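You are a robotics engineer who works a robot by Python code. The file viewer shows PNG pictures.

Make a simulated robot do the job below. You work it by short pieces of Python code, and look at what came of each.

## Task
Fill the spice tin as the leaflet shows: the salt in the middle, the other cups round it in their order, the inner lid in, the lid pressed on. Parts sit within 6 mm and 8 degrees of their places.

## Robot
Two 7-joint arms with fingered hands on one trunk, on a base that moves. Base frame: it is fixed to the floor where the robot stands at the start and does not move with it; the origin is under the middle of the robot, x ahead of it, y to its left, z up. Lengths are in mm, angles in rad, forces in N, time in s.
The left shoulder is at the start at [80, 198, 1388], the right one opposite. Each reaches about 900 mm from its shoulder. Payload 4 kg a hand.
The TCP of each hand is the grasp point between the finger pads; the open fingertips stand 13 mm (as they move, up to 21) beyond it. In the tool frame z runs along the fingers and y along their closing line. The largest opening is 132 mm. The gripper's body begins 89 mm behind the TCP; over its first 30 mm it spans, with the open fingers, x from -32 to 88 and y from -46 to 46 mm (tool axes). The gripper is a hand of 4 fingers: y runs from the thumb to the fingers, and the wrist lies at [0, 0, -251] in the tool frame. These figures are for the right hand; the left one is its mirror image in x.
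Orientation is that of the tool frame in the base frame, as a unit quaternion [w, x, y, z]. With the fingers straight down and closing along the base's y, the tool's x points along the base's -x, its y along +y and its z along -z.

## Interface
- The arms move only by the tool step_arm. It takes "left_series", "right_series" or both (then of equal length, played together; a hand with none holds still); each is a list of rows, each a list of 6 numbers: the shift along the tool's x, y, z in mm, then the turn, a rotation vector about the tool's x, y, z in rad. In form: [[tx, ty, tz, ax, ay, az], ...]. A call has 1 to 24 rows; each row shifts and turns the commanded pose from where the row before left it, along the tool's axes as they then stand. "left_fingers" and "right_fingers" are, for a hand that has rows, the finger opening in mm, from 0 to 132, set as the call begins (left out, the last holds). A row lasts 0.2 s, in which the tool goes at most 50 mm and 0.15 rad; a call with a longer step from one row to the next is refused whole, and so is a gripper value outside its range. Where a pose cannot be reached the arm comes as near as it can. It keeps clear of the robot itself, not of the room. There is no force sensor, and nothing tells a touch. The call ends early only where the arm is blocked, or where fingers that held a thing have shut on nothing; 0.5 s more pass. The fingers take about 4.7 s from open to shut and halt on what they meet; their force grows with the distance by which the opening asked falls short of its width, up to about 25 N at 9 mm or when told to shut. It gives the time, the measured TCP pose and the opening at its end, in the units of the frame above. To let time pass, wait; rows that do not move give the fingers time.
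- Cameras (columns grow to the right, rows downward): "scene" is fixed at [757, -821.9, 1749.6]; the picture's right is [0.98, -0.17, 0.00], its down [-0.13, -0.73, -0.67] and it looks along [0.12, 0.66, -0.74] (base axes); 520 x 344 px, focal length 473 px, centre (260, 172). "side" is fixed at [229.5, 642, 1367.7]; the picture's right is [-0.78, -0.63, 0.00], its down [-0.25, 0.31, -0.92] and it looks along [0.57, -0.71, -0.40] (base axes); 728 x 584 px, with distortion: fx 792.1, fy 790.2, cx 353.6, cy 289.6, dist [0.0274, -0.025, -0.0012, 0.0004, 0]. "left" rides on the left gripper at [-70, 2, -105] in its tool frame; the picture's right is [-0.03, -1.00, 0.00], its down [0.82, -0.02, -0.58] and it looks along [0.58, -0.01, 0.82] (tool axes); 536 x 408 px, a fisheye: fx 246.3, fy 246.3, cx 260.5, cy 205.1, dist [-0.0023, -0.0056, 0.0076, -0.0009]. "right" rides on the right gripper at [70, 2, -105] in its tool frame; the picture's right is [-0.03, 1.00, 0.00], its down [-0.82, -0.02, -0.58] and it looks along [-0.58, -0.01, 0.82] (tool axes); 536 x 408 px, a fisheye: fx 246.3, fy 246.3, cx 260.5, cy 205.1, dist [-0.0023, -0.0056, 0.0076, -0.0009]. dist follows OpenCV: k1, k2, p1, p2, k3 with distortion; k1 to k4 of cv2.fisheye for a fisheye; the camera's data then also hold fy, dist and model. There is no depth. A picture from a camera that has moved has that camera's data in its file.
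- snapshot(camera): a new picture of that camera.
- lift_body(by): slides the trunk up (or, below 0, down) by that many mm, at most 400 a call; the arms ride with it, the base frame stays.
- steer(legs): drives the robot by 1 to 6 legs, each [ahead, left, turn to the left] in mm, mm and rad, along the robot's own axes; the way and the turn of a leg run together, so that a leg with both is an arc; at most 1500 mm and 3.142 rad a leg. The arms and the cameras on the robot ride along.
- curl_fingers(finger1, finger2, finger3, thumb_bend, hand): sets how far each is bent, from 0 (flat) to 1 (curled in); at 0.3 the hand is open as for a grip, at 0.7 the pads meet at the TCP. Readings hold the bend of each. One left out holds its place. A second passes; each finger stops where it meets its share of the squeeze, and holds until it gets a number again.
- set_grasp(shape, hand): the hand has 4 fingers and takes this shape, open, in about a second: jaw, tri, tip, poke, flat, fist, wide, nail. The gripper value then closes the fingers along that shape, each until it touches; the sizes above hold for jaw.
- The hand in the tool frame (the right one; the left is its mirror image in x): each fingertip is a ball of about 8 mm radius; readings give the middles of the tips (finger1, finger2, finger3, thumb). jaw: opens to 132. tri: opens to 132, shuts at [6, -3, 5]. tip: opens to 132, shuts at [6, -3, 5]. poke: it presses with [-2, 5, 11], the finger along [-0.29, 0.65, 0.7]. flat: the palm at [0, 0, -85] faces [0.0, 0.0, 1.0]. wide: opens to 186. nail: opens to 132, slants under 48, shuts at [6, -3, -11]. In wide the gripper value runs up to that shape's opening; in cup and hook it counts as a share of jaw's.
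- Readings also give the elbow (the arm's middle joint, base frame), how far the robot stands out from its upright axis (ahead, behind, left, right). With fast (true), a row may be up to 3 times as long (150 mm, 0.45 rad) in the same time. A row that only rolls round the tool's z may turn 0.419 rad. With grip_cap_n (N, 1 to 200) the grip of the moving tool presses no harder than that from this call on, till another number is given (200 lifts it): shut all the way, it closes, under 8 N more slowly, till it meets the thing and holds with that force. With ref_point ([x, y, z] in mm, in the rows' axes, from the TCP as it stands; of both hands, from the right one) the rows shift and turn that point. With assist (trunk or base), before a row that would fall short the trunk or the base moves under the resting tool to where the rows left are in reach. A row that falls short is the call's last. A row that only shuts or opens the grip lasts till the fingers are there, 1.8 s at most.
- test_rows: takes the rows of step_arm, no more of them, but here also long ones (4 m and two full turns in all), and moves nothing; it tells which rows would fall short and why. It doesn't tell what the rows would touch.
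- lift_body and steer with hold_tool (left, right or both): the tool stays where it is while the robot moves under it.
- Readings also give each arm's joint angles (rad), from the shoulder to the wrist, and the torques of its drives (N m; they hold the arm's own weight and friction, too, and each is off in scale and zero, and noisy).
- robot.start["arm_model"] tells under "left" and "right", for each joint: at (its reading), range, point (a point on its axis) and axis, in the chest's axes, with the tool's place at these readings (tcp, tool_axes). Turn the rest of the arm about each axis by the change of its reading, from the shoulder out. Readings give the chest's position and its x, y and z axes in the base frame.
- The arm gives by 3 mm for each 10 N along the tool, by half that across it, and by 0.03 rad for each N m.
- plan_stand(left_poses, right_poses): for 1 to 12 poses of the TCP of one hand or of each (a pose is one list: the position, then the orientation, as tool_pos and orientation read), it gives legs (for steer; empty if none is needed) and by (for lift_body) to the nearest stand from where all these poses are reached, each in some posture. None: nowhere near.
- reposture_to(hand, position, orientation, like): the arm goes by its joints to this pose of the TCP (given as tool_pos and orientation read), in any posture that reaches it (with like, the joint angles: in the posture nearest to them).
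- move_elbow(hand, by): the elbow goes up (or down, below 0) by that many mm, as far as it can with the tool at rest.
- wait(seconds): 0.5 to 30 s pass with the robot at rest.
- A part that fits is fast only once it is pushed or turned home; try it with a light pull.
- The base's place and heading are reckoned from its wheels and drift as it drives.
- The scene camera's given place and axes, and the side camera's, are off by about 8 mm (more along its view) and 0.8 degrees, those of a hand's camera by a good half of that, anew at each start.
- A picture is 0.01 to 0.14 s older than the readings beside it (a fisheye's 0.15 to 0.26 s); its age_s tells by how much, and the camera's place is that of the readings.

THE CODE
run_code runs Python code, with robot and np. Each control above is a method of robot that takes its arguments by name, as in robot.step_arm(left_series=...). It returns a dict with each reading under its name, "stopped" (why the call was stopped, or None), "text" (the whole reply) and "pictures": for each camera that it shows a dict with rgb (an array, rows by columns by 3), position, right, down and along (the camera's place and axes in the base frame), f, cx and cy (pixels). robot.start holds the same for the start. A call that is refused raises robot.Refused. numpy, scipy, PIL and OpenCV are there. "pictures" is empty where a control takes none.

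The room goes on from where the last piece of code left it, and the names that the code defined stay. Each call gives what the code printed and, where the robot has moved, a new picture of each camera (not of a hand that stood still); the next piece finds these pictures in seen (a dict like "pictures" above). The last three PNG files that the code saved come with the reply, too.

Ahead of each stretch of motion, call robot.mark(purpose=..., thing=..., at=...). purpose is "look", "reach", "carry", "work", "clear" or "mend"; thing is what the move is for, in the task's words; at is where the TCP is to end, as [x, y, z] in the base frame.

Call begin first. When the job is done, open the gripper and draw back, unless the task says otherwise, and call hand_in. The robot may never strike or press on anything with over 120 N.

Request:
begin()

```text
The code runs in /workdir/runs/start0.
time_s: 0.0
left_tool_pos: [379.6, 85.2, 987.5]
left_orientation: [0.0, 0.0, 1.0, -0.001]
left_grip_width: 132.0
left_shape: jaw
left_bend: [0.3, 0.3, 0.3, 0.3]
left_fingertips: [[-17.9, 74.6, 5.1], [18.6, 74.3, 5.0], [18.0, -74.6, 5.0], [-18.2, -73.8, 5.3]]
left_joint angles: [-0.36, -0.637, 1.265, 1.393, 1.974, 2.723, -2.381]
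left_joint torques: [1.32, 4.28, 14.49, 4.05, -0.24, -0.02, -0.08]
left_elbow: [108.5, 187.7, 1138.5]
right_tool_pos: [380.1, -257.6, 986.9]
right_orientation: [0.001, 0.0, 1.0, 0.0]
right_grip_width: 131.9
right_shape: jaw
right_bend: [0.3, 0.3, 0.3, 0.3]
right_fingertips: [[18.1, 73.8, 4.2], [-17.6, 74.2, 4.3], [-17.8, -73.9, 4.9], [17.9, -73.8, 4.9]]
right_joint angles: [0.195, -0.663, 1.227, 1.477, 1.918, 2.782, 0.152]
right_joint torques: [-1.28, 5.0, 9.59, 5.24, -0.08, 0.02, 0.04]
right_elbow: [95.9, -200.9, 1131.7]
trunk travel left (down, up): [-797.0, 43.0]
robot x, y, heading: [-2.4, -1.0, -0.001]
stands out: [474.0, 275.0, 304.0, 340.0]
chest position: [1.8, -0.1, 1388.0]
chest axes: [[1.0, 0.0, -0.0011], [0.0, 1.0, 0.0003], [0.0011, -0.0003, 1.0]]
at 0 s; pictures: scene, right, left, side
```

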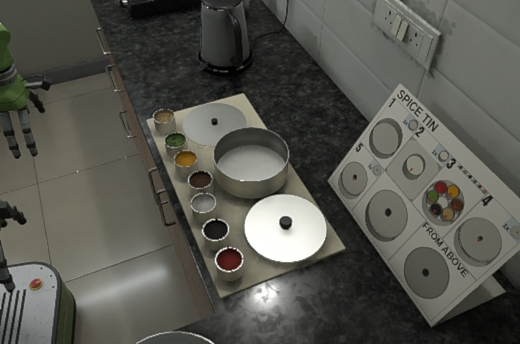

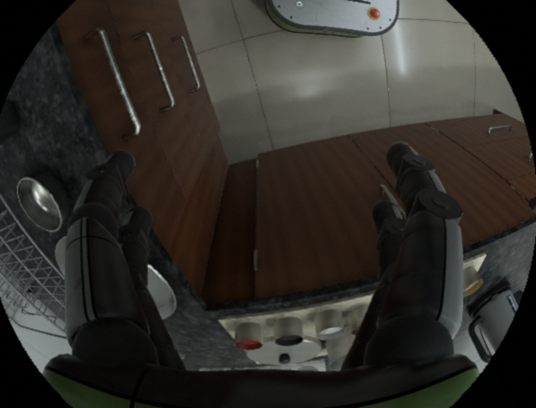

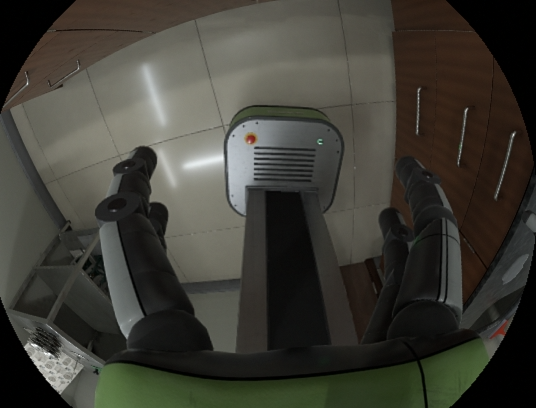

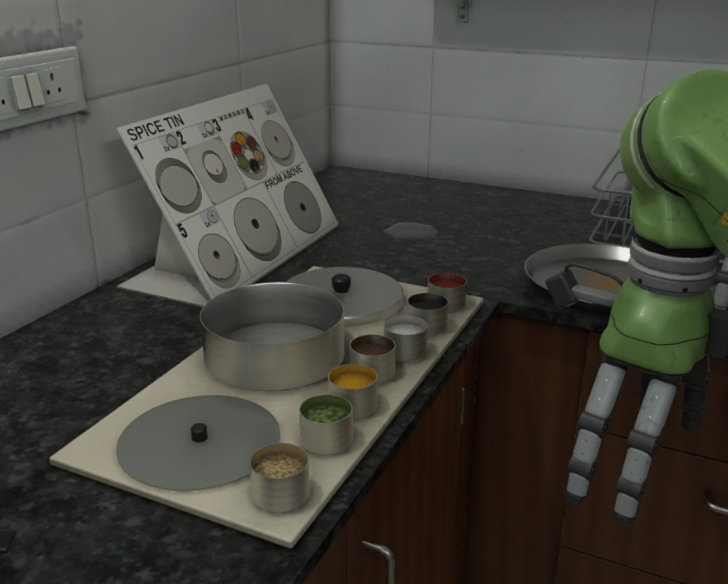

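```python
import cv2, json
from PIL import Image
S=robot.start
print(S.keys())
for k,v in S['pictures'].items():
    print(k,{a:(b if a!='rgb' else b.shape) for a,b in v.items()})
print(S['arm_model'])
def crop(img,box,s,name,gain=1.0):
    x0,y0,x1,y1=box
    c=cv2.resize(np.clip(img[y0:y1,x0:x1].astype(np.float32)*gain,0,255).astype(np.uint8),None,fx=s,fy=s,interpolation=cv2.INTER_CUBIC)
    Image.fromarray(c).save(name); return c
sc=S['pictures']['scene']['rgb']; sd=S['pictures']['side']['rgb']
crop(sc,(320,75,520,330),5,'a.png',1.3)
crop(sd,(110,75,350,305),5,'b.png',1.4)
```

```text
dict_keys(['stopped', 'text', 'time_s', 'left_tool_pos', 'left_orientation', 'left_grip_width', 'left_shape', 'left_bend', 'left_fingertips', 'left_joint angles', 'left_joint torques', 'left_elbow', 'right_tool_pos', 'right_orientation', 'right_grip_width', 'right_shape', 'right_bend', 'right_fingertips', 'right_joint angles', 'right_joint torques', 'right_elbow', 'trunk travel left (down, up)', 'robot x, y, heading', 'stands out', 'chest position', 'chest axes', 'pictures', 'arm_model'])
scene {'position': array([ 757. , -821.9, 1749.6]), 'right': array([ 0.985 , -0.1723,  0.    ]), 'down': array([-0.1277, -0.7298, -0.6716]), 'along': array([ 0.1157,  0.6616, -0.7409]), 'f': 472.6, 'cx': 260.0, 'cy': 172.0, 'age_s': 0.095, 'rgb': (344, 520, 3)}
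right {'position': array([ 310.5, -255. , 1092.4]), 'right': array([0.0233, 0.9998, 0.001 ]), 'down': array([ 0.8171, -0.0196,  0.5761]), 'along': array([ 0.5759, -0.0126, -0.8174]), 'f': 246.3, 'cx': 260.5, 'cy': 205.1, 'fy': 246.3, 'dist': array([-0.0023, -0.0056,  0.0076, -0.0009]), 'model': 'fisheye', 'age_s': 0.242, 'rgb': (408, 536, 3)}
left {'position': array([ 448.4,   86.9, 1092. ]), 'right': array([ 2.520e-02, -9.997e-01, -3.000e-04]), 'down': array([-0.8144, -0.0208,  0.5799]), 'along': array([-0.5797, -0.0144, -0.8147]), 'f': 246.3, 'cx': 260.5, 'cy': 205.1, 'fy': 246.3, 'dist': array([-0.0023, -0.0056,  0.0076, -0.0009]), 'model': 'fisheye', 'age_s': 0.228, 'rgb': (408, 536, 3)}
side {'position': array([ 229.5,  642. , 1367.7]), 'right': array([-0.7795, -0.6264,  0.    ]), 'down': array([-0.252 ,  0.3136, -0.9155]), 'along': array([ 0.5735, -0.7136, -0.4023]), 'f': 792.1, 'cx': 353.6, 'cy': 289.6, 'fy': 790.2, 'dist': array([ 0.0274, -0.025 , -0.0012,  0.0004,  0.    ]), 'model': 'radial', 'age_s': 0.106, 'rgb': (584, 728, 3)}
{'left': {'at': [-0.35884, -0.63757, 1.26571, 1.39277, 1.97362, 2.72202, -2.37993], 'range': [[-1.8675, 1.8675], [-1.15192, 2.16421], [-0.45379, 1.65806], [0.03491, 2.56563], [-2.86234, 2.86234], [-2.86234, 2.86234], [-3.00197, 3.00197]], 'point': [[78.3, 198.0, 100.2], [78.5, 197.9, 0.2], [-15.0, 233.0, -134.9], [104.8, 188.1, -249.5], [201.8, 151.7, -239.3], [376.6, 86.1, -148.8], [376.7, 86.1, -218.8]], 'axis': [[-0.0011, 0.0003, 1.0], [-0.3512, -0.9363, -0.0001], [-0.3512, -0.9363, -0.0001], [-0.3512, -0.9363, -0.0001], [-0.8426, 0.3161, -0.4361], [-0.6275, 0.5978, 0.4988], [-0.0014, 0.0007, 1.0]], 'slides': [False, False, False, False, False, False, False], 'tcp': [377.0, 85.9, -400.2], 'tool_axes': [[-1.0, -0.0002, -0.0014], [-0.0002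, 1.0, -0.0007], [0.0014, -0.0007, -1.0]]}, 'right': {'at': [0.19618, -0.66392, 1.22679, 1.4769, 1.91899, 2.78258, 0.15202], 'range': [[-1.8675, 1.8675], [-1.15192, 2.16421], [-0.45379, 1.65806], [0.03491, 2.56563], [-2.86234, 2.86234], [-2.86234, 2.86234], [-3.00197, 3.00197]], 'point': [[78.3, -197.1, 100.3], [78.5, -197.1, 0.3], [-22.9, -177.0, -132.1], [95.0, -200.4, -254.8], [196.4, -220.6, -242.6], [377.8, -256.6, -148.6], [377.9, -256.7, -218.6]], 'axis': [[0.0011, -0.0003, -1.0], [-0.195, -0.9808, 0.0001], [-0.195, -0.9808, 0.0001], [-0.195, -0.9808, 0.0001], [0.8743, -0.1738, 0.4531], [0.8567, 0.1309, -0.499], [0.0014, -0.0003, -1.0]], 'slides': [False, False, False, False, False, False, False], 'tcp': [378.2, -256.7, -400.0], 'tool_axes': [[-1.0, 0.0001, -0.0014], [0.0001, 1.0, -0.0003], [0.0014, -0.0003, -1.0]]}}
at 0 s; pictures: a.png, b.png
```

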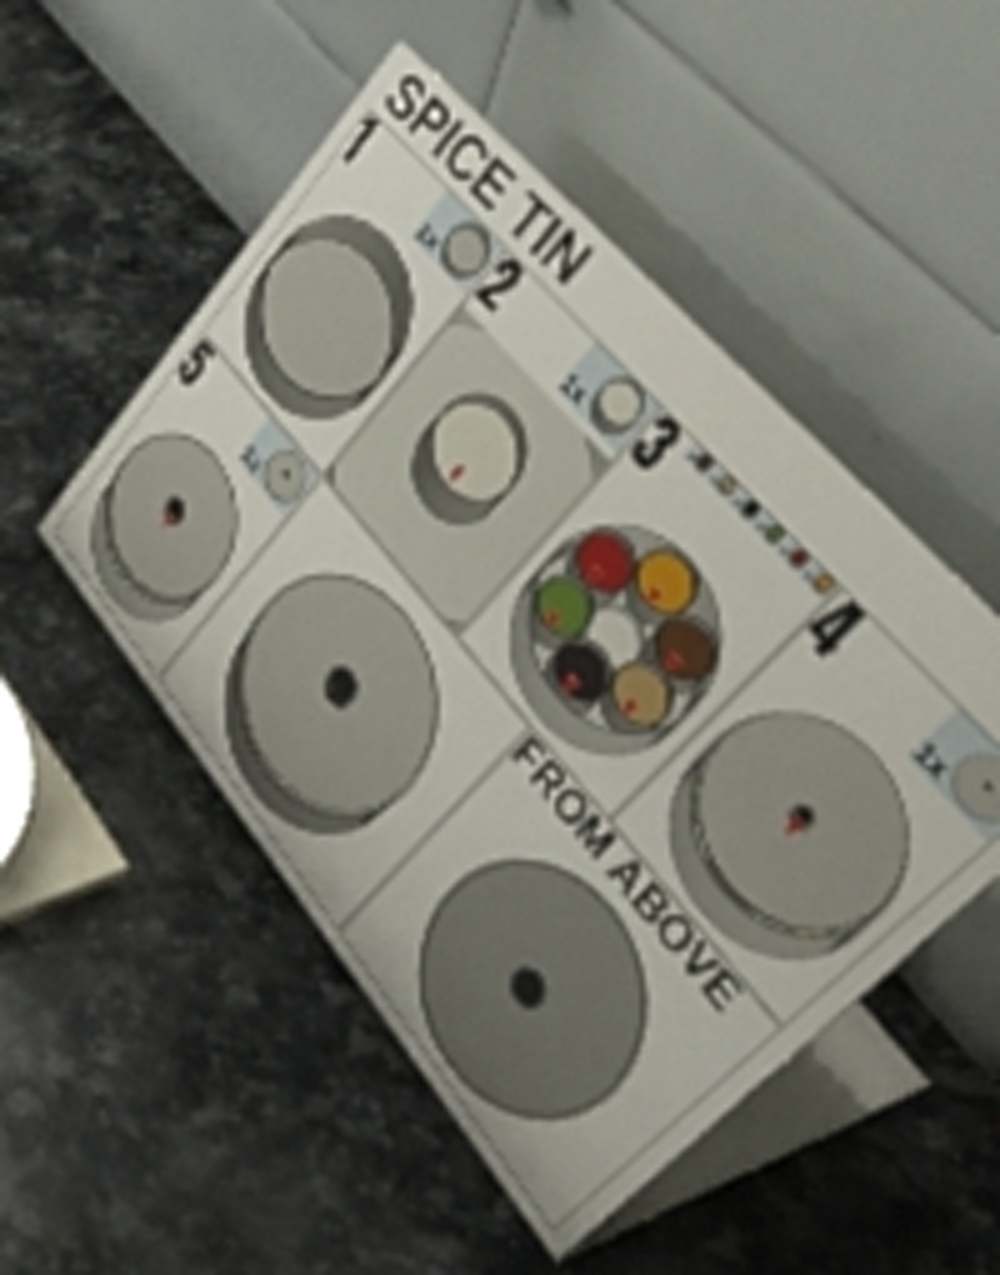

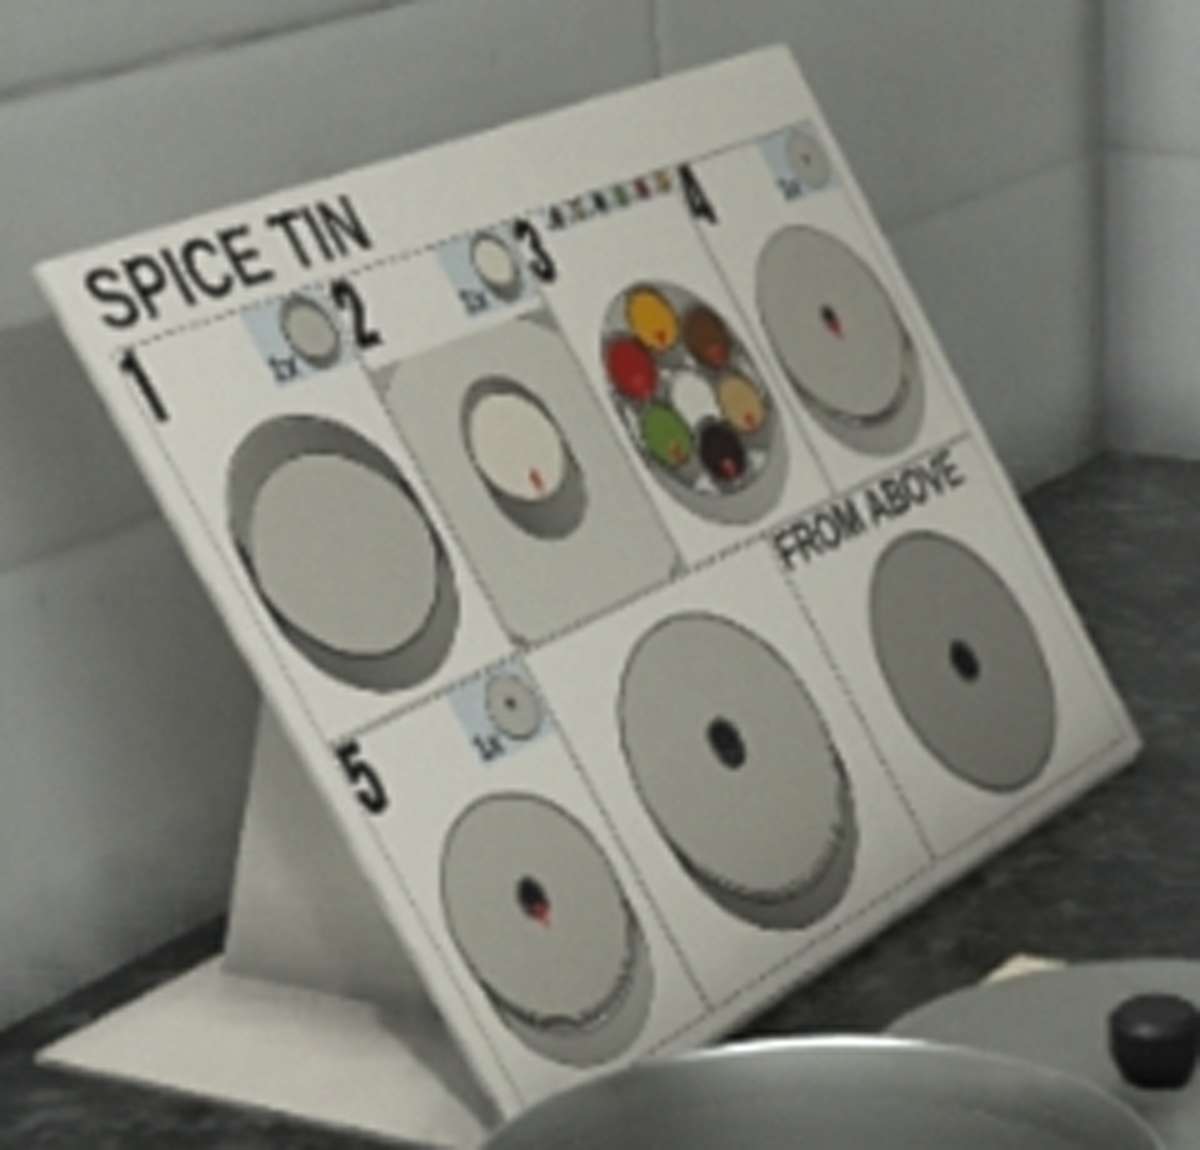

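```python
def snap(cam,n=1):
    ims=[]
    for i in range(n):
        r=robot.snapshot(camera=cam); p=r['pictures'][cam]; ims.append(p['rgb'].astype(np.float32))
    p=dict(p); p['rgb']=np.mean(ims,0); p['sd']=np.std(ims,0).mean()
    return p
P0={c:snap(c,6) for c in ['scene','side']}
print(P0['scene']['sd'],P0['side']['sd'])
sc=P0['scene']['rgb']; sd=P0['side']['rgb']
def rect(img,pts,W=1200,H=840):
    M=cv2.getPerspectiveTransform(np.float32(pts),np.float32([[0,0],[W,0],[W,H],[0,H]]))
    return cv2.warpPerspective(np.clip(img*1.4,0,255).astype(np.uint8),M,(W,H),flags=cv2.INTER_CUBIC)
pts=np.array([[35,262],[785,42],[1142,748],[537,1112]])/5+[110,75]-0.4
Image.fromarray(rect(sd,pts)).save('a.png')
crop(sc,(135,85,355,305),6,'b.png',1.2)
crop(sd,(40,250,500,555),3,'c.png',1.4)
```

```text
0.6629844 0.6636051
at 0 s; pictures: a.png, b.png, c.png
```

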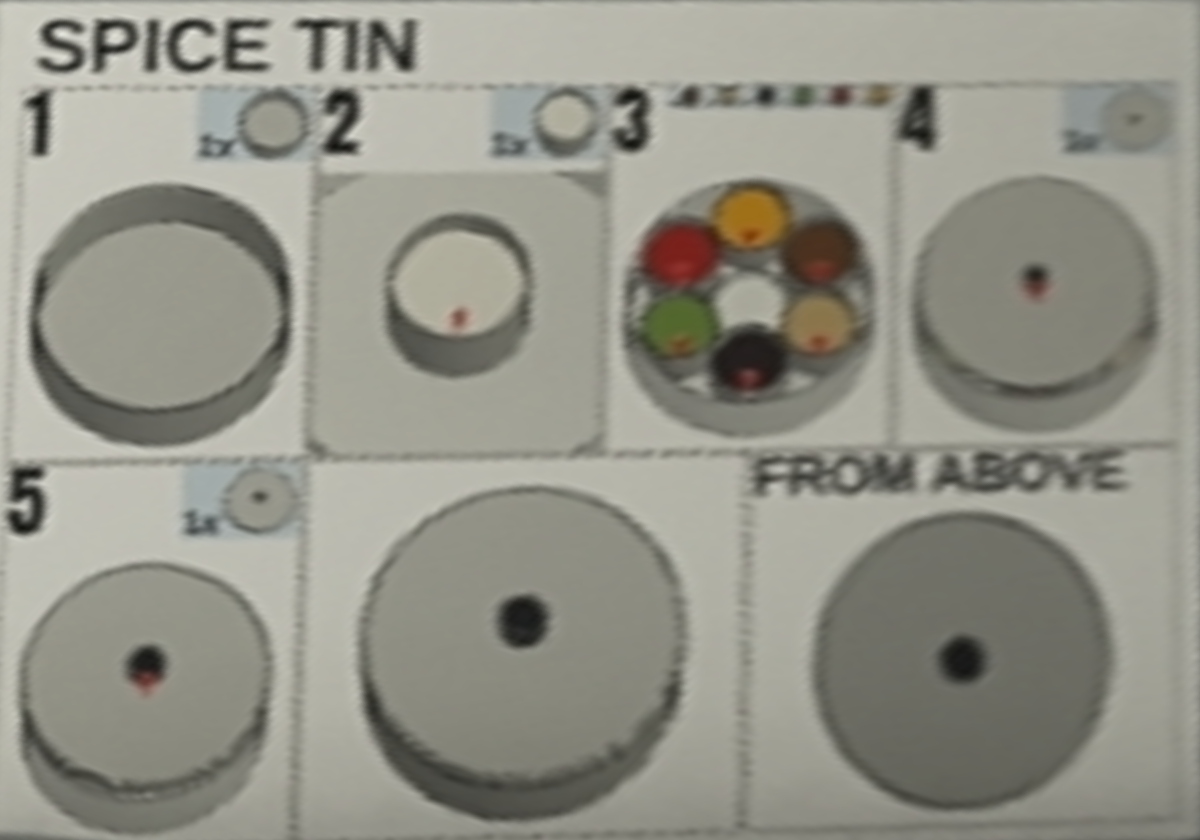

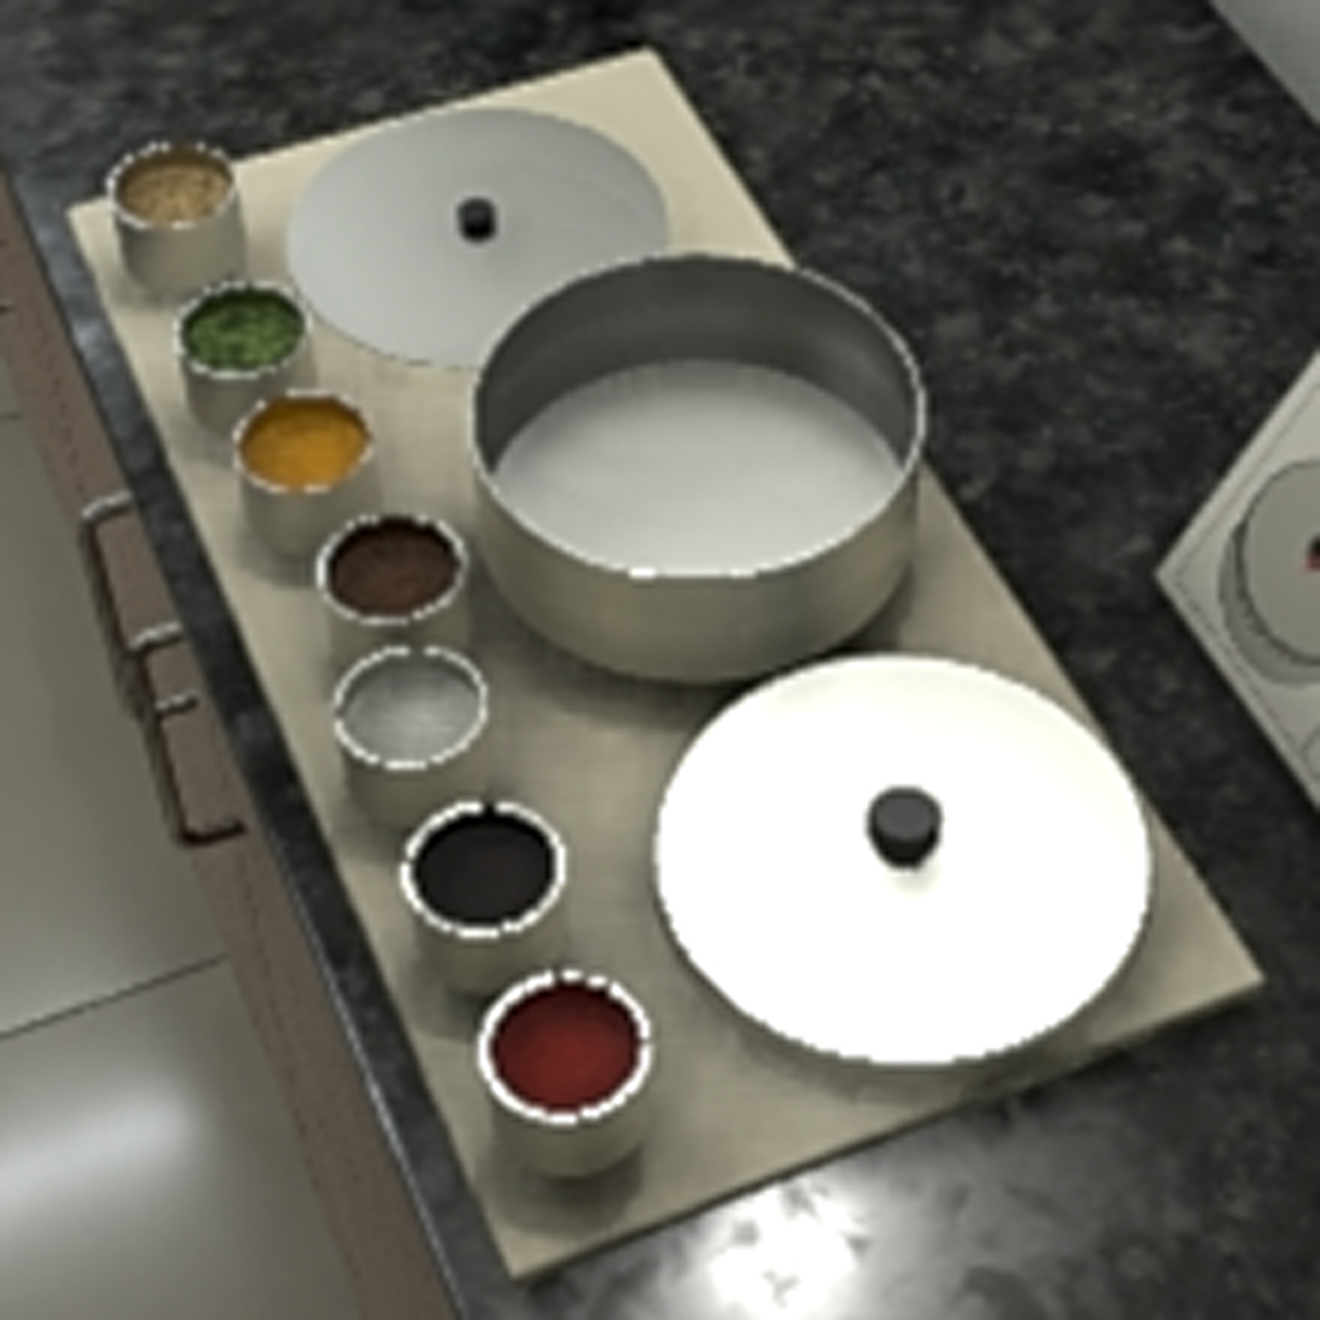

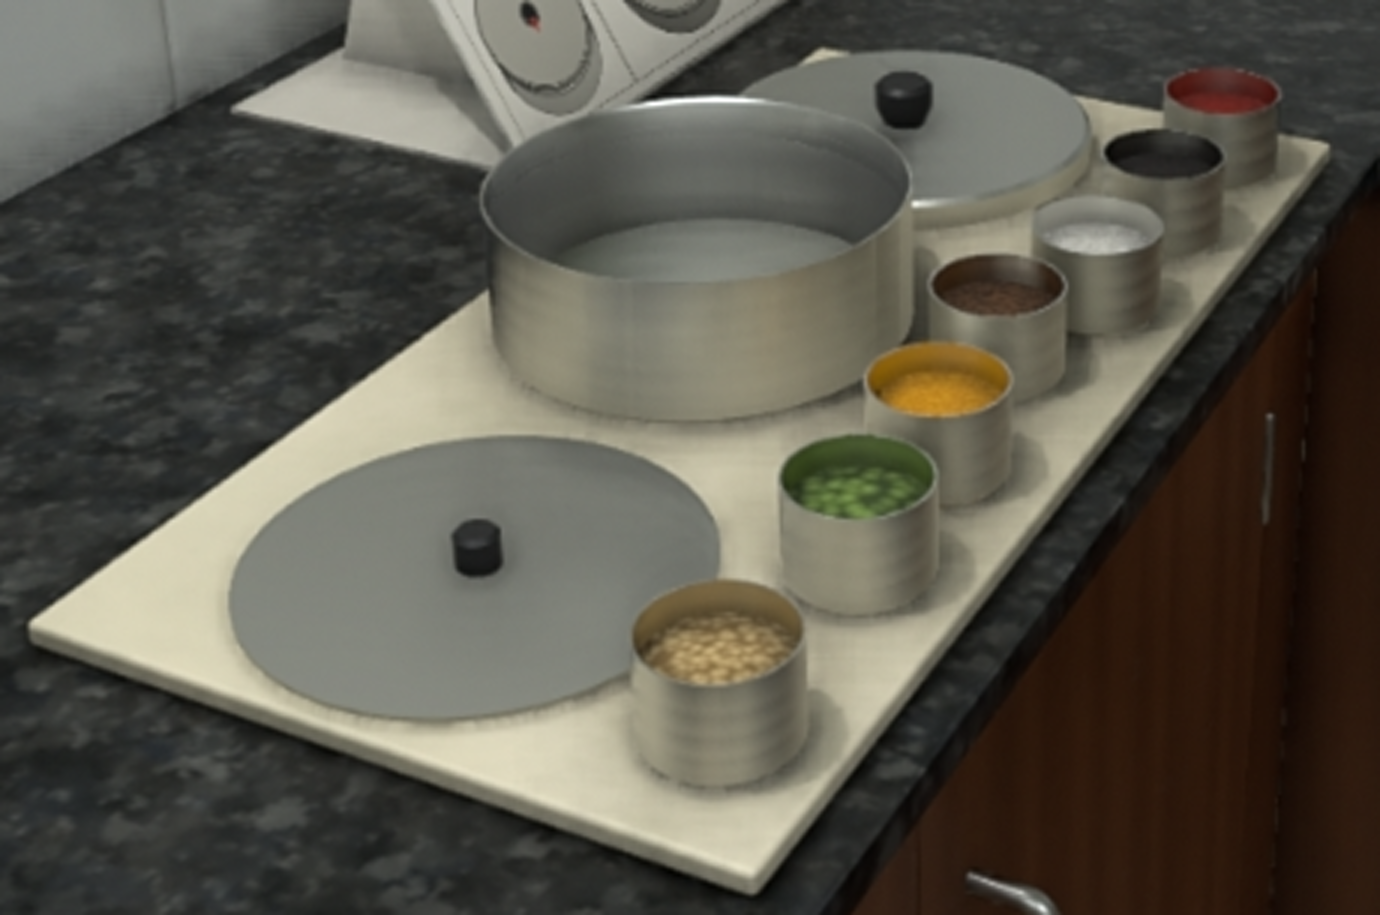

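```python
from scipy.spatial.transform import Rotation as Rot
from scipy.optimize import least_squares
def camR(p):
    R=np.array([p['right'],p['down'],p['along']],float)
    u,s,vt=np.linalg.svd(R); return u@vt
def proj(p,X):
    X=np.atleast_2d(np.array(X,float)); Y=(X-p['position'])@camR(p).T
    fx=p['f']; fy=p.get('fy',fx); m=p.get('model')
    if m=='fisheye':
        r=np.hypot(Y[:,0],Y[:,1]); th=np.arctan2(r,Y[:,2]); k=p['dist']
        td=th*(1+k[0]*th**2+k[1]*th**4+k[2]*th**6+k[3]*th**8)
        x=Y[:,0]/np.maximum(r,1e-9)*td; y=Y[:,1]/np.maximum(r,1e-9)*td
    else:
        x=Y[:,0]/Y[:,2]; y=Y[:,1]/Y[:,2]
        if m=='radial':
            k1,k2,p1,p2,k3=p['dist']; r2=x*x+y*y; d=1+k1*r2+k2*r2**2+k3*r2**3
            x,y=x*d+2*p1*x*y+p2*(r2+2*x*x), y*d+p1*(r2+2*y*y)+2*p2*x*y
    return np.c_[p['cx']+fx*x,p['cy']+fy*y]
def ray(p,uv):
    uv=np.atleast_2d(np.array(uv,float)); fx=p['f']; fy=p.get('fy',fx); m=p.get('model')
    x=(uv[:,0]-p['cx'])/fx; y=(uv[:,1]-p['cy'])/fy
    if m=='fisheye':
        td=np.hypot(x,y); th=td.copy(); k=p['dist']
        for i in range(20): th=td/(1+k[0]*th**2+k[1]*th**4+k[2]*th**6+k[3]*th**8)
        d=np.c_[x/np.maximum(td,1e-9)*np.sin(th),y/np.maximum(td,1e-9)*np.sin(th),np.cos(th)]
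    else:
        if m=='radial':
            K=np.array([[fx,0,p['cx']],[0,fy,p['cy']],[0,0,1]])
            q=cv2.undistortPoints(uv.reshape(-1,1,2),K,np.array(p['dist'])).reshape(-1,2); x,y=q.T
        d=np.c_[x,y,np.ones_like(x)]; d/=np.linalg.norm(d,axis=1)[:,None]
    return d@camR(p)
def onz(p,uv,z):
    d=ray(p,uv); t=(z-p['position'][2])/d[:,2]; return p['position']+d*t[:,None]
def tri(obs):
    A=np.zeros((3,3));b=np.zeros(3);L=[]
    for p,uv in obs:
        d=ray(p,uv)[0]; M=np.eye(3)-np.outer(d,d); A+=M; b+=M@p['position']; L.append((M,p['position']))
    X=np.linalg.solve(A,b); return X,[round(float(np.linalg.norm(M@(X-o))),1) for M,o in L]
np.set_printoptions(precision=2,suppress=True,linewidth=160)
fs=lambda u,v:(np.array([u,v])+0.5)/6-0.5+[135,85]
fd=lambda u,v:(np.array([u,v])+0.5)/3-0.5+[40,250]
pairs={'tan':((173,187),(718,631)),'green':((243,331),(858,476)),'yellow':((304,443),(938,380)),'brown':((392,569),(998,285)),'salt':((411,707),(1098,224)),'black':((484,869),(1163,153)),'red':((565,1046),(1221,90)),
'tin':((698,415),(696,189)),'iknob':((477,212),(476,531)),'knob':((904,815),(904,83)),'c_nl':((67,212),(755,879)),'c_fl':((650,47),(29,625)),'c_nr':((515,1277),(1329,144)),'c_fr':((1264,977),(822,47))}
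for k,(a,b) in pairs.items():
    print(k,*tri([(P0['scene'],fs(*a)),(P0['side'],fd(*b))]))
crop(sc,(0,40,80,300),5,'a.png',1.5)
crop(sd,(530,250,728,540),4,'b.png',1.8)
crop(S['pictures']['right']['rgb'],(190,240,536,400),4,'c.png',1.8)
```

```text
tan [674.76 188.62 904.82] [10.0, 10.0]
green [700.96  89.06 904.16] [9.9, 9.9]
yellow [722.21  17.26 903.98] [9.6, 9.6]
brown [751.96 -59.15 904.39] [9.5, 9.5]
salt [ 752.78 -131.56  905.04] [9.1, 9.1]
black [ 772.16 -211.42  905.38] [9.3, 9.3]
red [ 791.45 -290.98  906.08] [9.1, 9.1]
tin [882.01 -14.29 925.34] [9.4, 9.4]
iknob [808.92 176.66 880.47] [9.7, 9.7]
knob [ 927.8  -209.02  899.59] [8.9, 8.9]
c_nl [621.06 229.98 861.75] [10.5, 10.5]
c_fl [905.75 299.97 866.05] [7.5, 7.5]
c_nr [ 763.88 -352.77  863.55] [8.4, 8.4]
c_fr [1048.58 -280.9   866.28] [7.8, 7.8]
at 0 s; pictures: a.png, b.png, c.png
```

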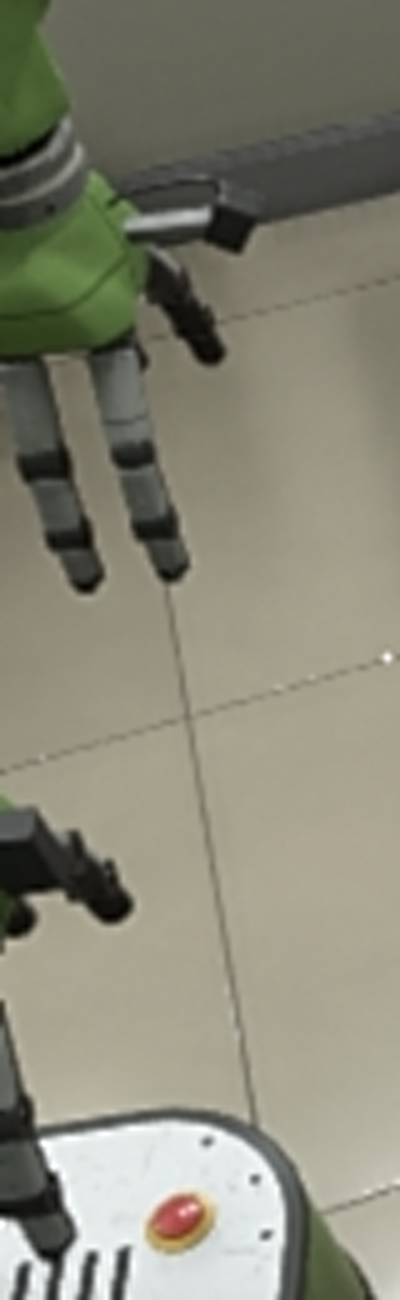

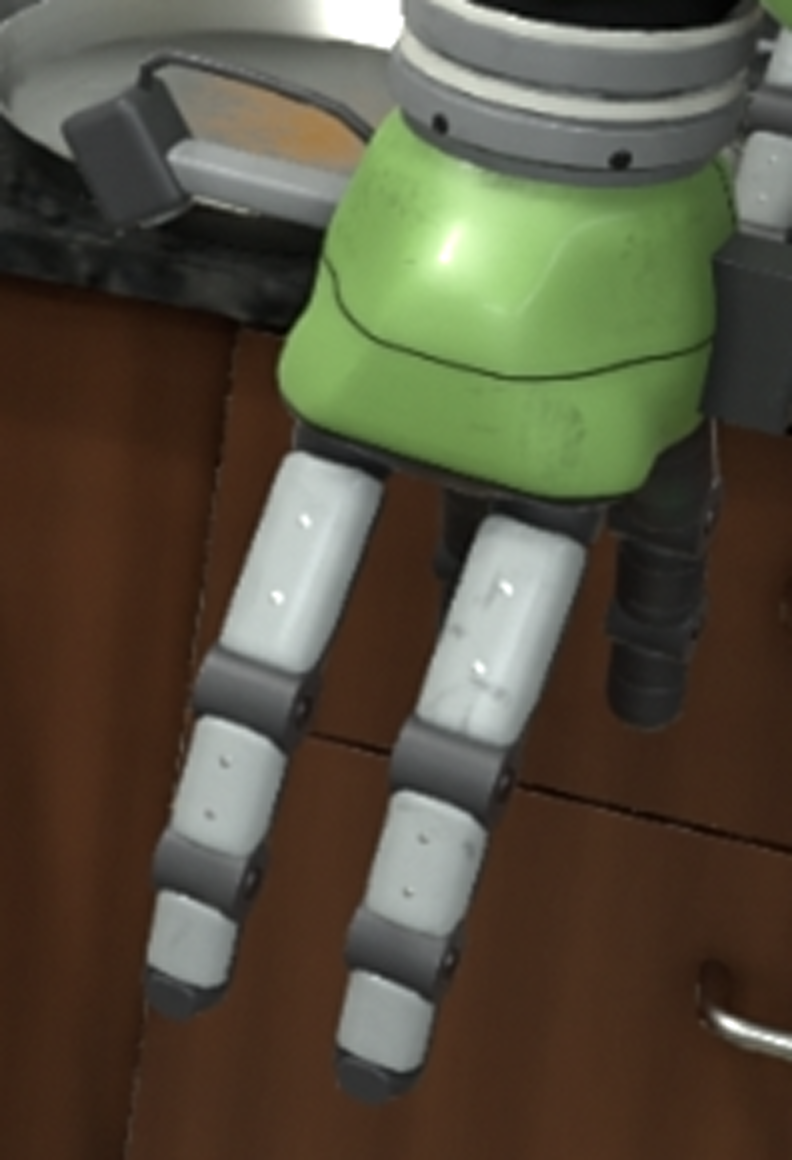

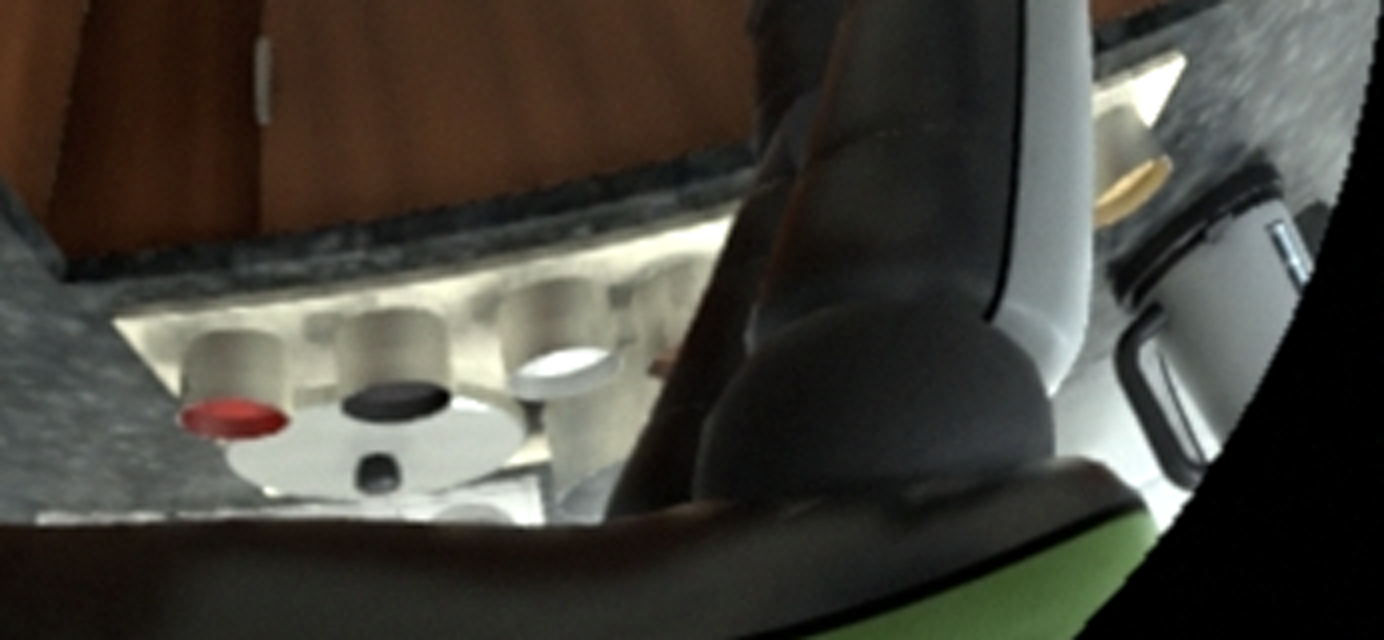

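```python
def qR(q): return Rot.from_quat([q[1],q[2],q[3],q[0]]).as_matrix()
def pose(r,h): return np.array(r[h+'_tool_pos'],float),qR(r[h+'_orientation'])
def tips(r,h):
    p,R=pose(r,h); return p+np.array(r[h+'_fingertips'])@R.T
print(tips(S,'left')); print(tips(S,'right'))
def show(p,box,s,name,pts=None,curves=None,gain=1.3,px=None):
    x0,y0,x1,y1=box
    c=cv2.resize(np.clip(p['rgb'][y0:y1,x0:x1].astype(np.float32)*gain,0,255).astype(np.uint8),None,fx=s,fy=s,interpolation=cv2.INTER_CUBIC)
    T=lambda uv:(uv-[x0,y0]+0.5)*s-0.5
    if pts is not None:
        for u,v in T(proj(p,pts)): cv2.drawMarker(c,(int(round(u)),int(round(v))),(255,0,255),cv2.MARKER_CROSS,9,1)
    if px is not None:
        for u,v in T(np.array(px)): cv2.circle(c,(int(round(u)),int(round(v))),1,(255,0,0),-1)
    for cu in curves or []:
        for u,v in T(proj(p,cu)): cv2.circle(c,(int(round(u)),int(round(v))),1,(0,255,255),-1)
    if name: Image.fromarray(c).save(name)
    return c
allt=np.r_[tips(S,'left'),tips(S,'right')]
show(P0['scene'],(0,95,60,300),7,'a.png',allt,gain=1.6)
show(P0['side'],(550,380,728,540),6,'b.png',allt,gain=2.2);
```

```text
[[397.5  159.79 982.25]
 [361.   159.49 982.35]
 [361.6   10.59 982.65]
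 [397.8   11.39 982.35]]
[[ 362.01 -183.8   982.66]
 [ 397.71 -183.4   982.64]
 [ 397.91 -331.5   982.04]
 [ 362.21 -331.4   981.96]]
at 0 s; pictures: a.png, b.png
```

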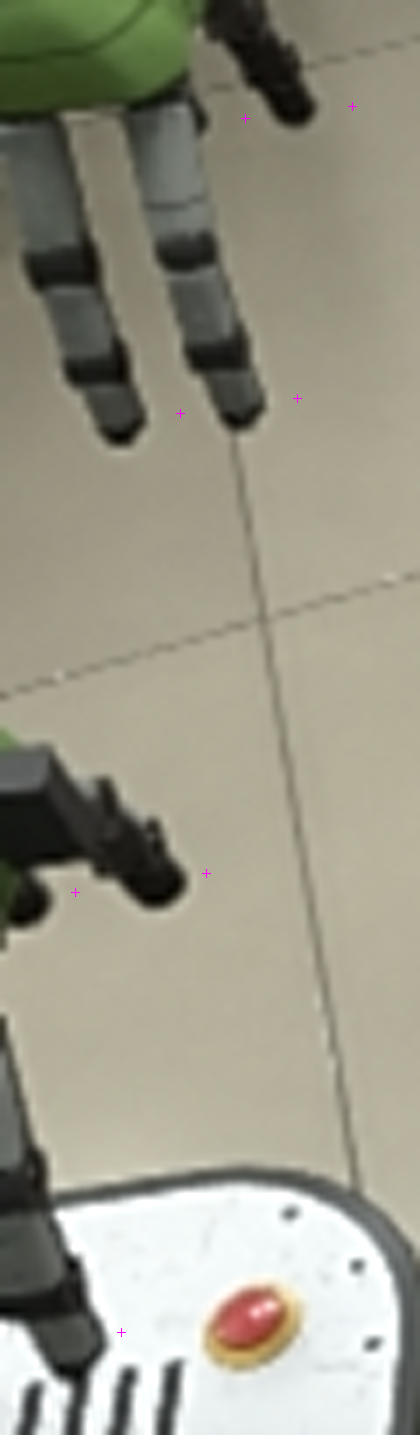

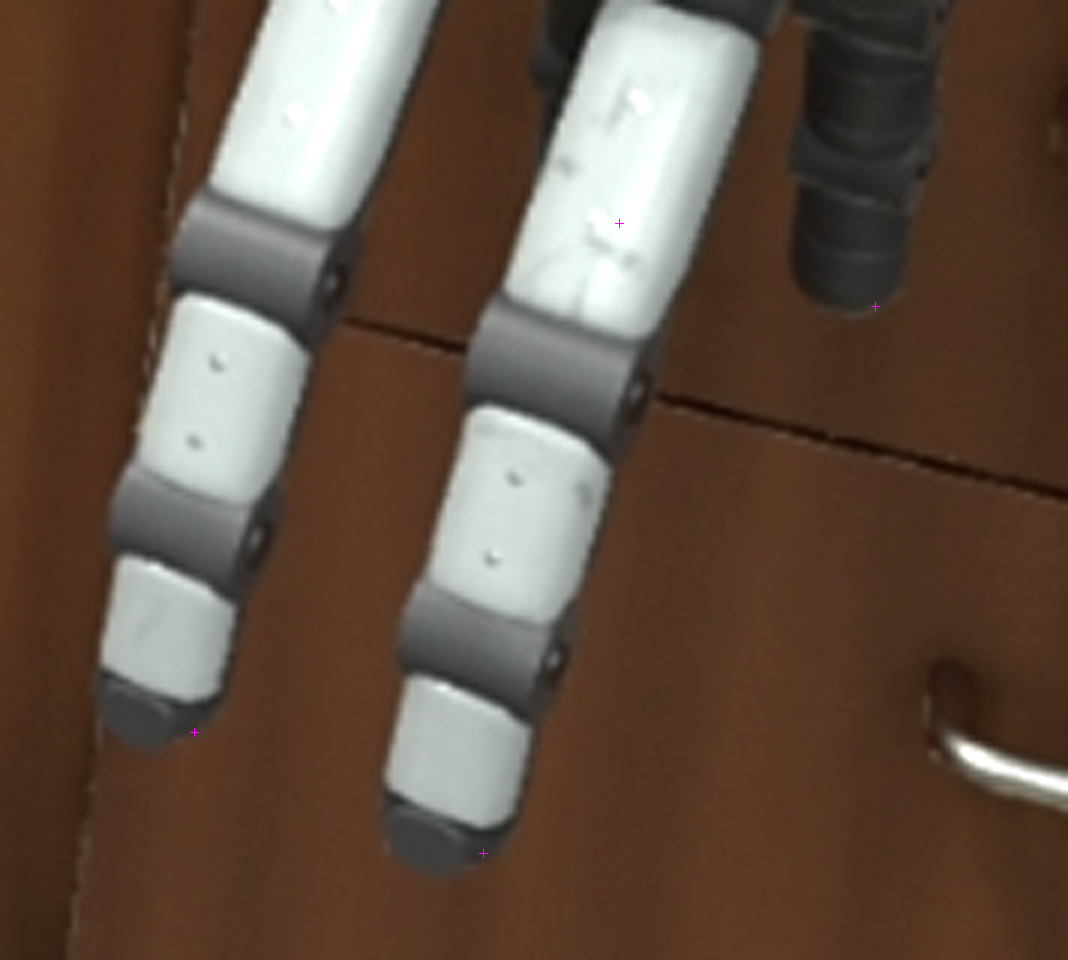

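```python
def inv(u,v,s,o): return (np.array([u,v],float)+0.5)/s-0.5+np.array(o)
def corr(p,d):
    q=dict(p); R=camR(p); R2=Rot.from_rotvec(d[3:6]).as_matrix()@R
    q['position']=p['position']+d[:3]@R; q['right'],q['down'],q['along']=R2; return q
known=[('scene',allt[i],inv(u,v,7,(0,95))) for i,(u,v) in {0:(293,104),2:(121,423),3:(240,408),4:(22,901),5:(158,883),6:(73,1346)}.items()]
known+=[('side',allt[i],inv(u,v,6,(550,380))) for i,(u,v) in {0:(160,690),1:(447,810),2:(850,262)}.items()]
P0['right']=S['pictures']['right']
obs=[]
for k,(a,b) in pairs.items():
    if k!='tin': obs+= [('scene',k,fs(*a)),('side',k,fd(*b))]
for k,a in {'c_nr':(113,320),'c_nl':(1182,53),'red':(235,418),'black':(395,401),'salt':(565,370),'knob':(378,482)}.items(): obs.append(('right',k,inv(*a,4,(190,240))))
cups=['tan','green','yellow','brown','salt','black','red']
names=[k for k in pairs if k!='tin']
X0=np.array([tri([(P0['scene'],fs(*pairs[k][0])),(P0['side'],fd(*pairs[k][1]))])[0] for k in names])
cn=['scene','side','right']
def res(x):
    C={c:corr(P0[c],x[6*i:6*i+6]) for i,c in enumerate(cn)}; X=dict(zip(names,x[18:].reshape(-1,3))); r=[]
    for c,Xk,uv in known: r+=list((proj(C[c],Xk)[0]-uv)/(0.7 if c=='scene' else 1.5))
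    for c,k,uv in obs: r+=list((proj(C[c],X[k])[0]-uv)/0.5)
    for i,c in enumerate(cn):
        f=0.6 if c=='right' else 1
        r+=list(x[6*i:6*i+3]/(np.array([6,6,10])*f))+list(x[6*i+3:6*i+6]/(0.01*f))
    z=np.array([X[k][2] for k in cups]); r+=list((z-z.mean())/0.2)
    z=np.array([X[k][2] for k in names if k[:2]=='c_']); r+=list((z-z.mean())/0.5)
    return np.array(r)
so=least_squares(res,np.r_[np.zeros(18),X0.ravel()],x_scale='jac')
print(so.cost,len(so.fun)); D={c:so.x[6*i:6*i+6] for i,c in enumerate(cn)}
for c in cn: print(c,D[c][:3],np.degrees(D[c][3:]))
cov=np.linalg.inv(so.jac.T@so.jac); sdv=np.sqrt(np.diag(cov))[18:].reshape(-1,3)
X=dict(zip(names,so.x[18:].reshape(-1,3)))
for k,s_ in zip(names,sdv): print(k,X[k],s_)
C={c:corr(P0[c],D[c]) for c in cn}
print(np.linalg.norm(X['c_nl']-X['c_nr']),np.linalg.norm(X['c_fl']-X['c_fr']),np.linalg.norm(X['c_nl']-X['c_fl']),np.linalg.norm(X['c_nr']-X['c_fr']))
print(tri([(C['scene'],fs(*pairs['tin'][0])),(C['side'],fd(*pairs['tin'][1]))]))
```

```text
9.36828431453258 111
scene [ 5.46 -1.3   2.34] [ 0.31 -0.47 -0.74]
side [ 1.97 -0.91  3.19] [ 0.64 -0.22  0.05]
right [-1.46  2.67  4.24] [ 0.22 -0.03 -0.45]
tan [684.67 184.2  894.06] [1.53 1.97 1.26]
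green [709.1   85.1  894.04] [1.59 1.82 1.26]
yellow [729.21  13.63 894.02] [1.67 1.78 1.26]
brown [758.16 -62.76 894.03] [1.8  1.79 1.26]
salt [ 757.68 -134.23  894.07] [1.8  1.66 1.26]
black [ 776.75 -214.6   894.06] [1.97 1.68 1.26]
red [ 795.07 -293.75  894.06] [2.16 1.75 1.27]
iknob [820.12 171.22 868.53] [2.17 2.35 1.73]
knob [ 933.91 -214.74  886.61] [2.64 2.02 1.75]
c_nl [630.21 227.23 851.28] [1.39 1.98 1.53]
c_fl [919.93 293.85 851.4 ] [2.74 2.83 1.67]
c_nr [ 766.18 -354.79  851.32] [2.22 1.74 1.53]
c_fr [1054.92 -287.97  851.41] [3.33 2.34 1.71]
597.6955597603419 597.2673294903459 297.2764101291703 296.3691450926144
(array([890.62, -20.58, 913.79]), [0.5, 0.5])
at 0 s; pictures: none, as the robot has not moved
```

```python
def circ(c,r,z=None,n=72):
    a=np.linspace(0,2*np.pi,n,endpoint=False); z=c[2] if z is None else z
    return np.c_[c[0]+r*np.cos(a),c[1]+r*np.sin(a),np.full(n,z)]
def fitc(P):
    A=np.c_[2*P[:,:2],np.ones(len(P))]; s=np.linalg.lstsq(A,(P[:,:2]**2).sum(1),rcond=None)[0]; r=np.sqrt(s[2]+s[0]**2+s[1]**2)
    return np.array([s[0],s[1],r,np.std(np.linalg.norm(P[:,:2]-s[:2],axis=1))])
def fz(c,pts,z):
    f=fs if c=='scene' else fd
    return fitc(onz(C[c],[f(*p) for p in pts],z))
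print('tin rim',fz('side',[(479,197),(696,96),(913,185),(696,283)],913.8),fz('scene',[(471,415),(698,254),(926,415),(698,577)],913.8))
print('tin base',fz('side',[(494,345),(560,398),(700,419),(830,394),(912,328)],851.3),fz('scene',[(490,570),(580,658),(700,683),(820,655),(910,560)],851.3))
print('tan',fz('side',[(630,634),(718,579),(807,630),(718,685)],894))
print('tan base',fz('side',[(633,740),(670,776),(720,786),(775,773),(807,730)],851.3))
print('green',fz('side',[(778,478),(858,433),(939,476),(858,520)],894))
print('ilid',fz('side',[(229,597),(515,435),(721,550),(430,718),(300,485),(600,680)],852.5),fz('scene',[(287,245),(490,108),(668,220),(450,366),(340,150)],852.5))
print('lid',fz('side',[(1091,125),(910,51),(930,200),(750,90)],864),fz('scene',[(656,860),(895,656),(1150,865),(910,1062)],864))
crop(sd,(290,260,410,330),11,'a.png',1.4)
crop(sd,(175,410,325,520),9,'b.png',1.4)
```

```text
tin rim [895.72 -26.43  93.82   0.24] [891.24 -16.58  92.82   0.51]
tin base [894.56 -26.28  94.59   0.16] [890.12 -18.46  92.99   0.09]
tan [684.9  183.59  28.69   0.13]
tan base [687.89 181.31  29.15   0.55]
green [709.25  84.59  28.96   0.2 ]
ilid [824.41 169.57  90.02   1.73] [818.98 175.47  89.47   0.74]
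lid [ 934.73 -219.61   92.83    0.17] [ 934.17 -213.26   93.74    0.02]
at 0 s; pictures: a.png, b.png
```

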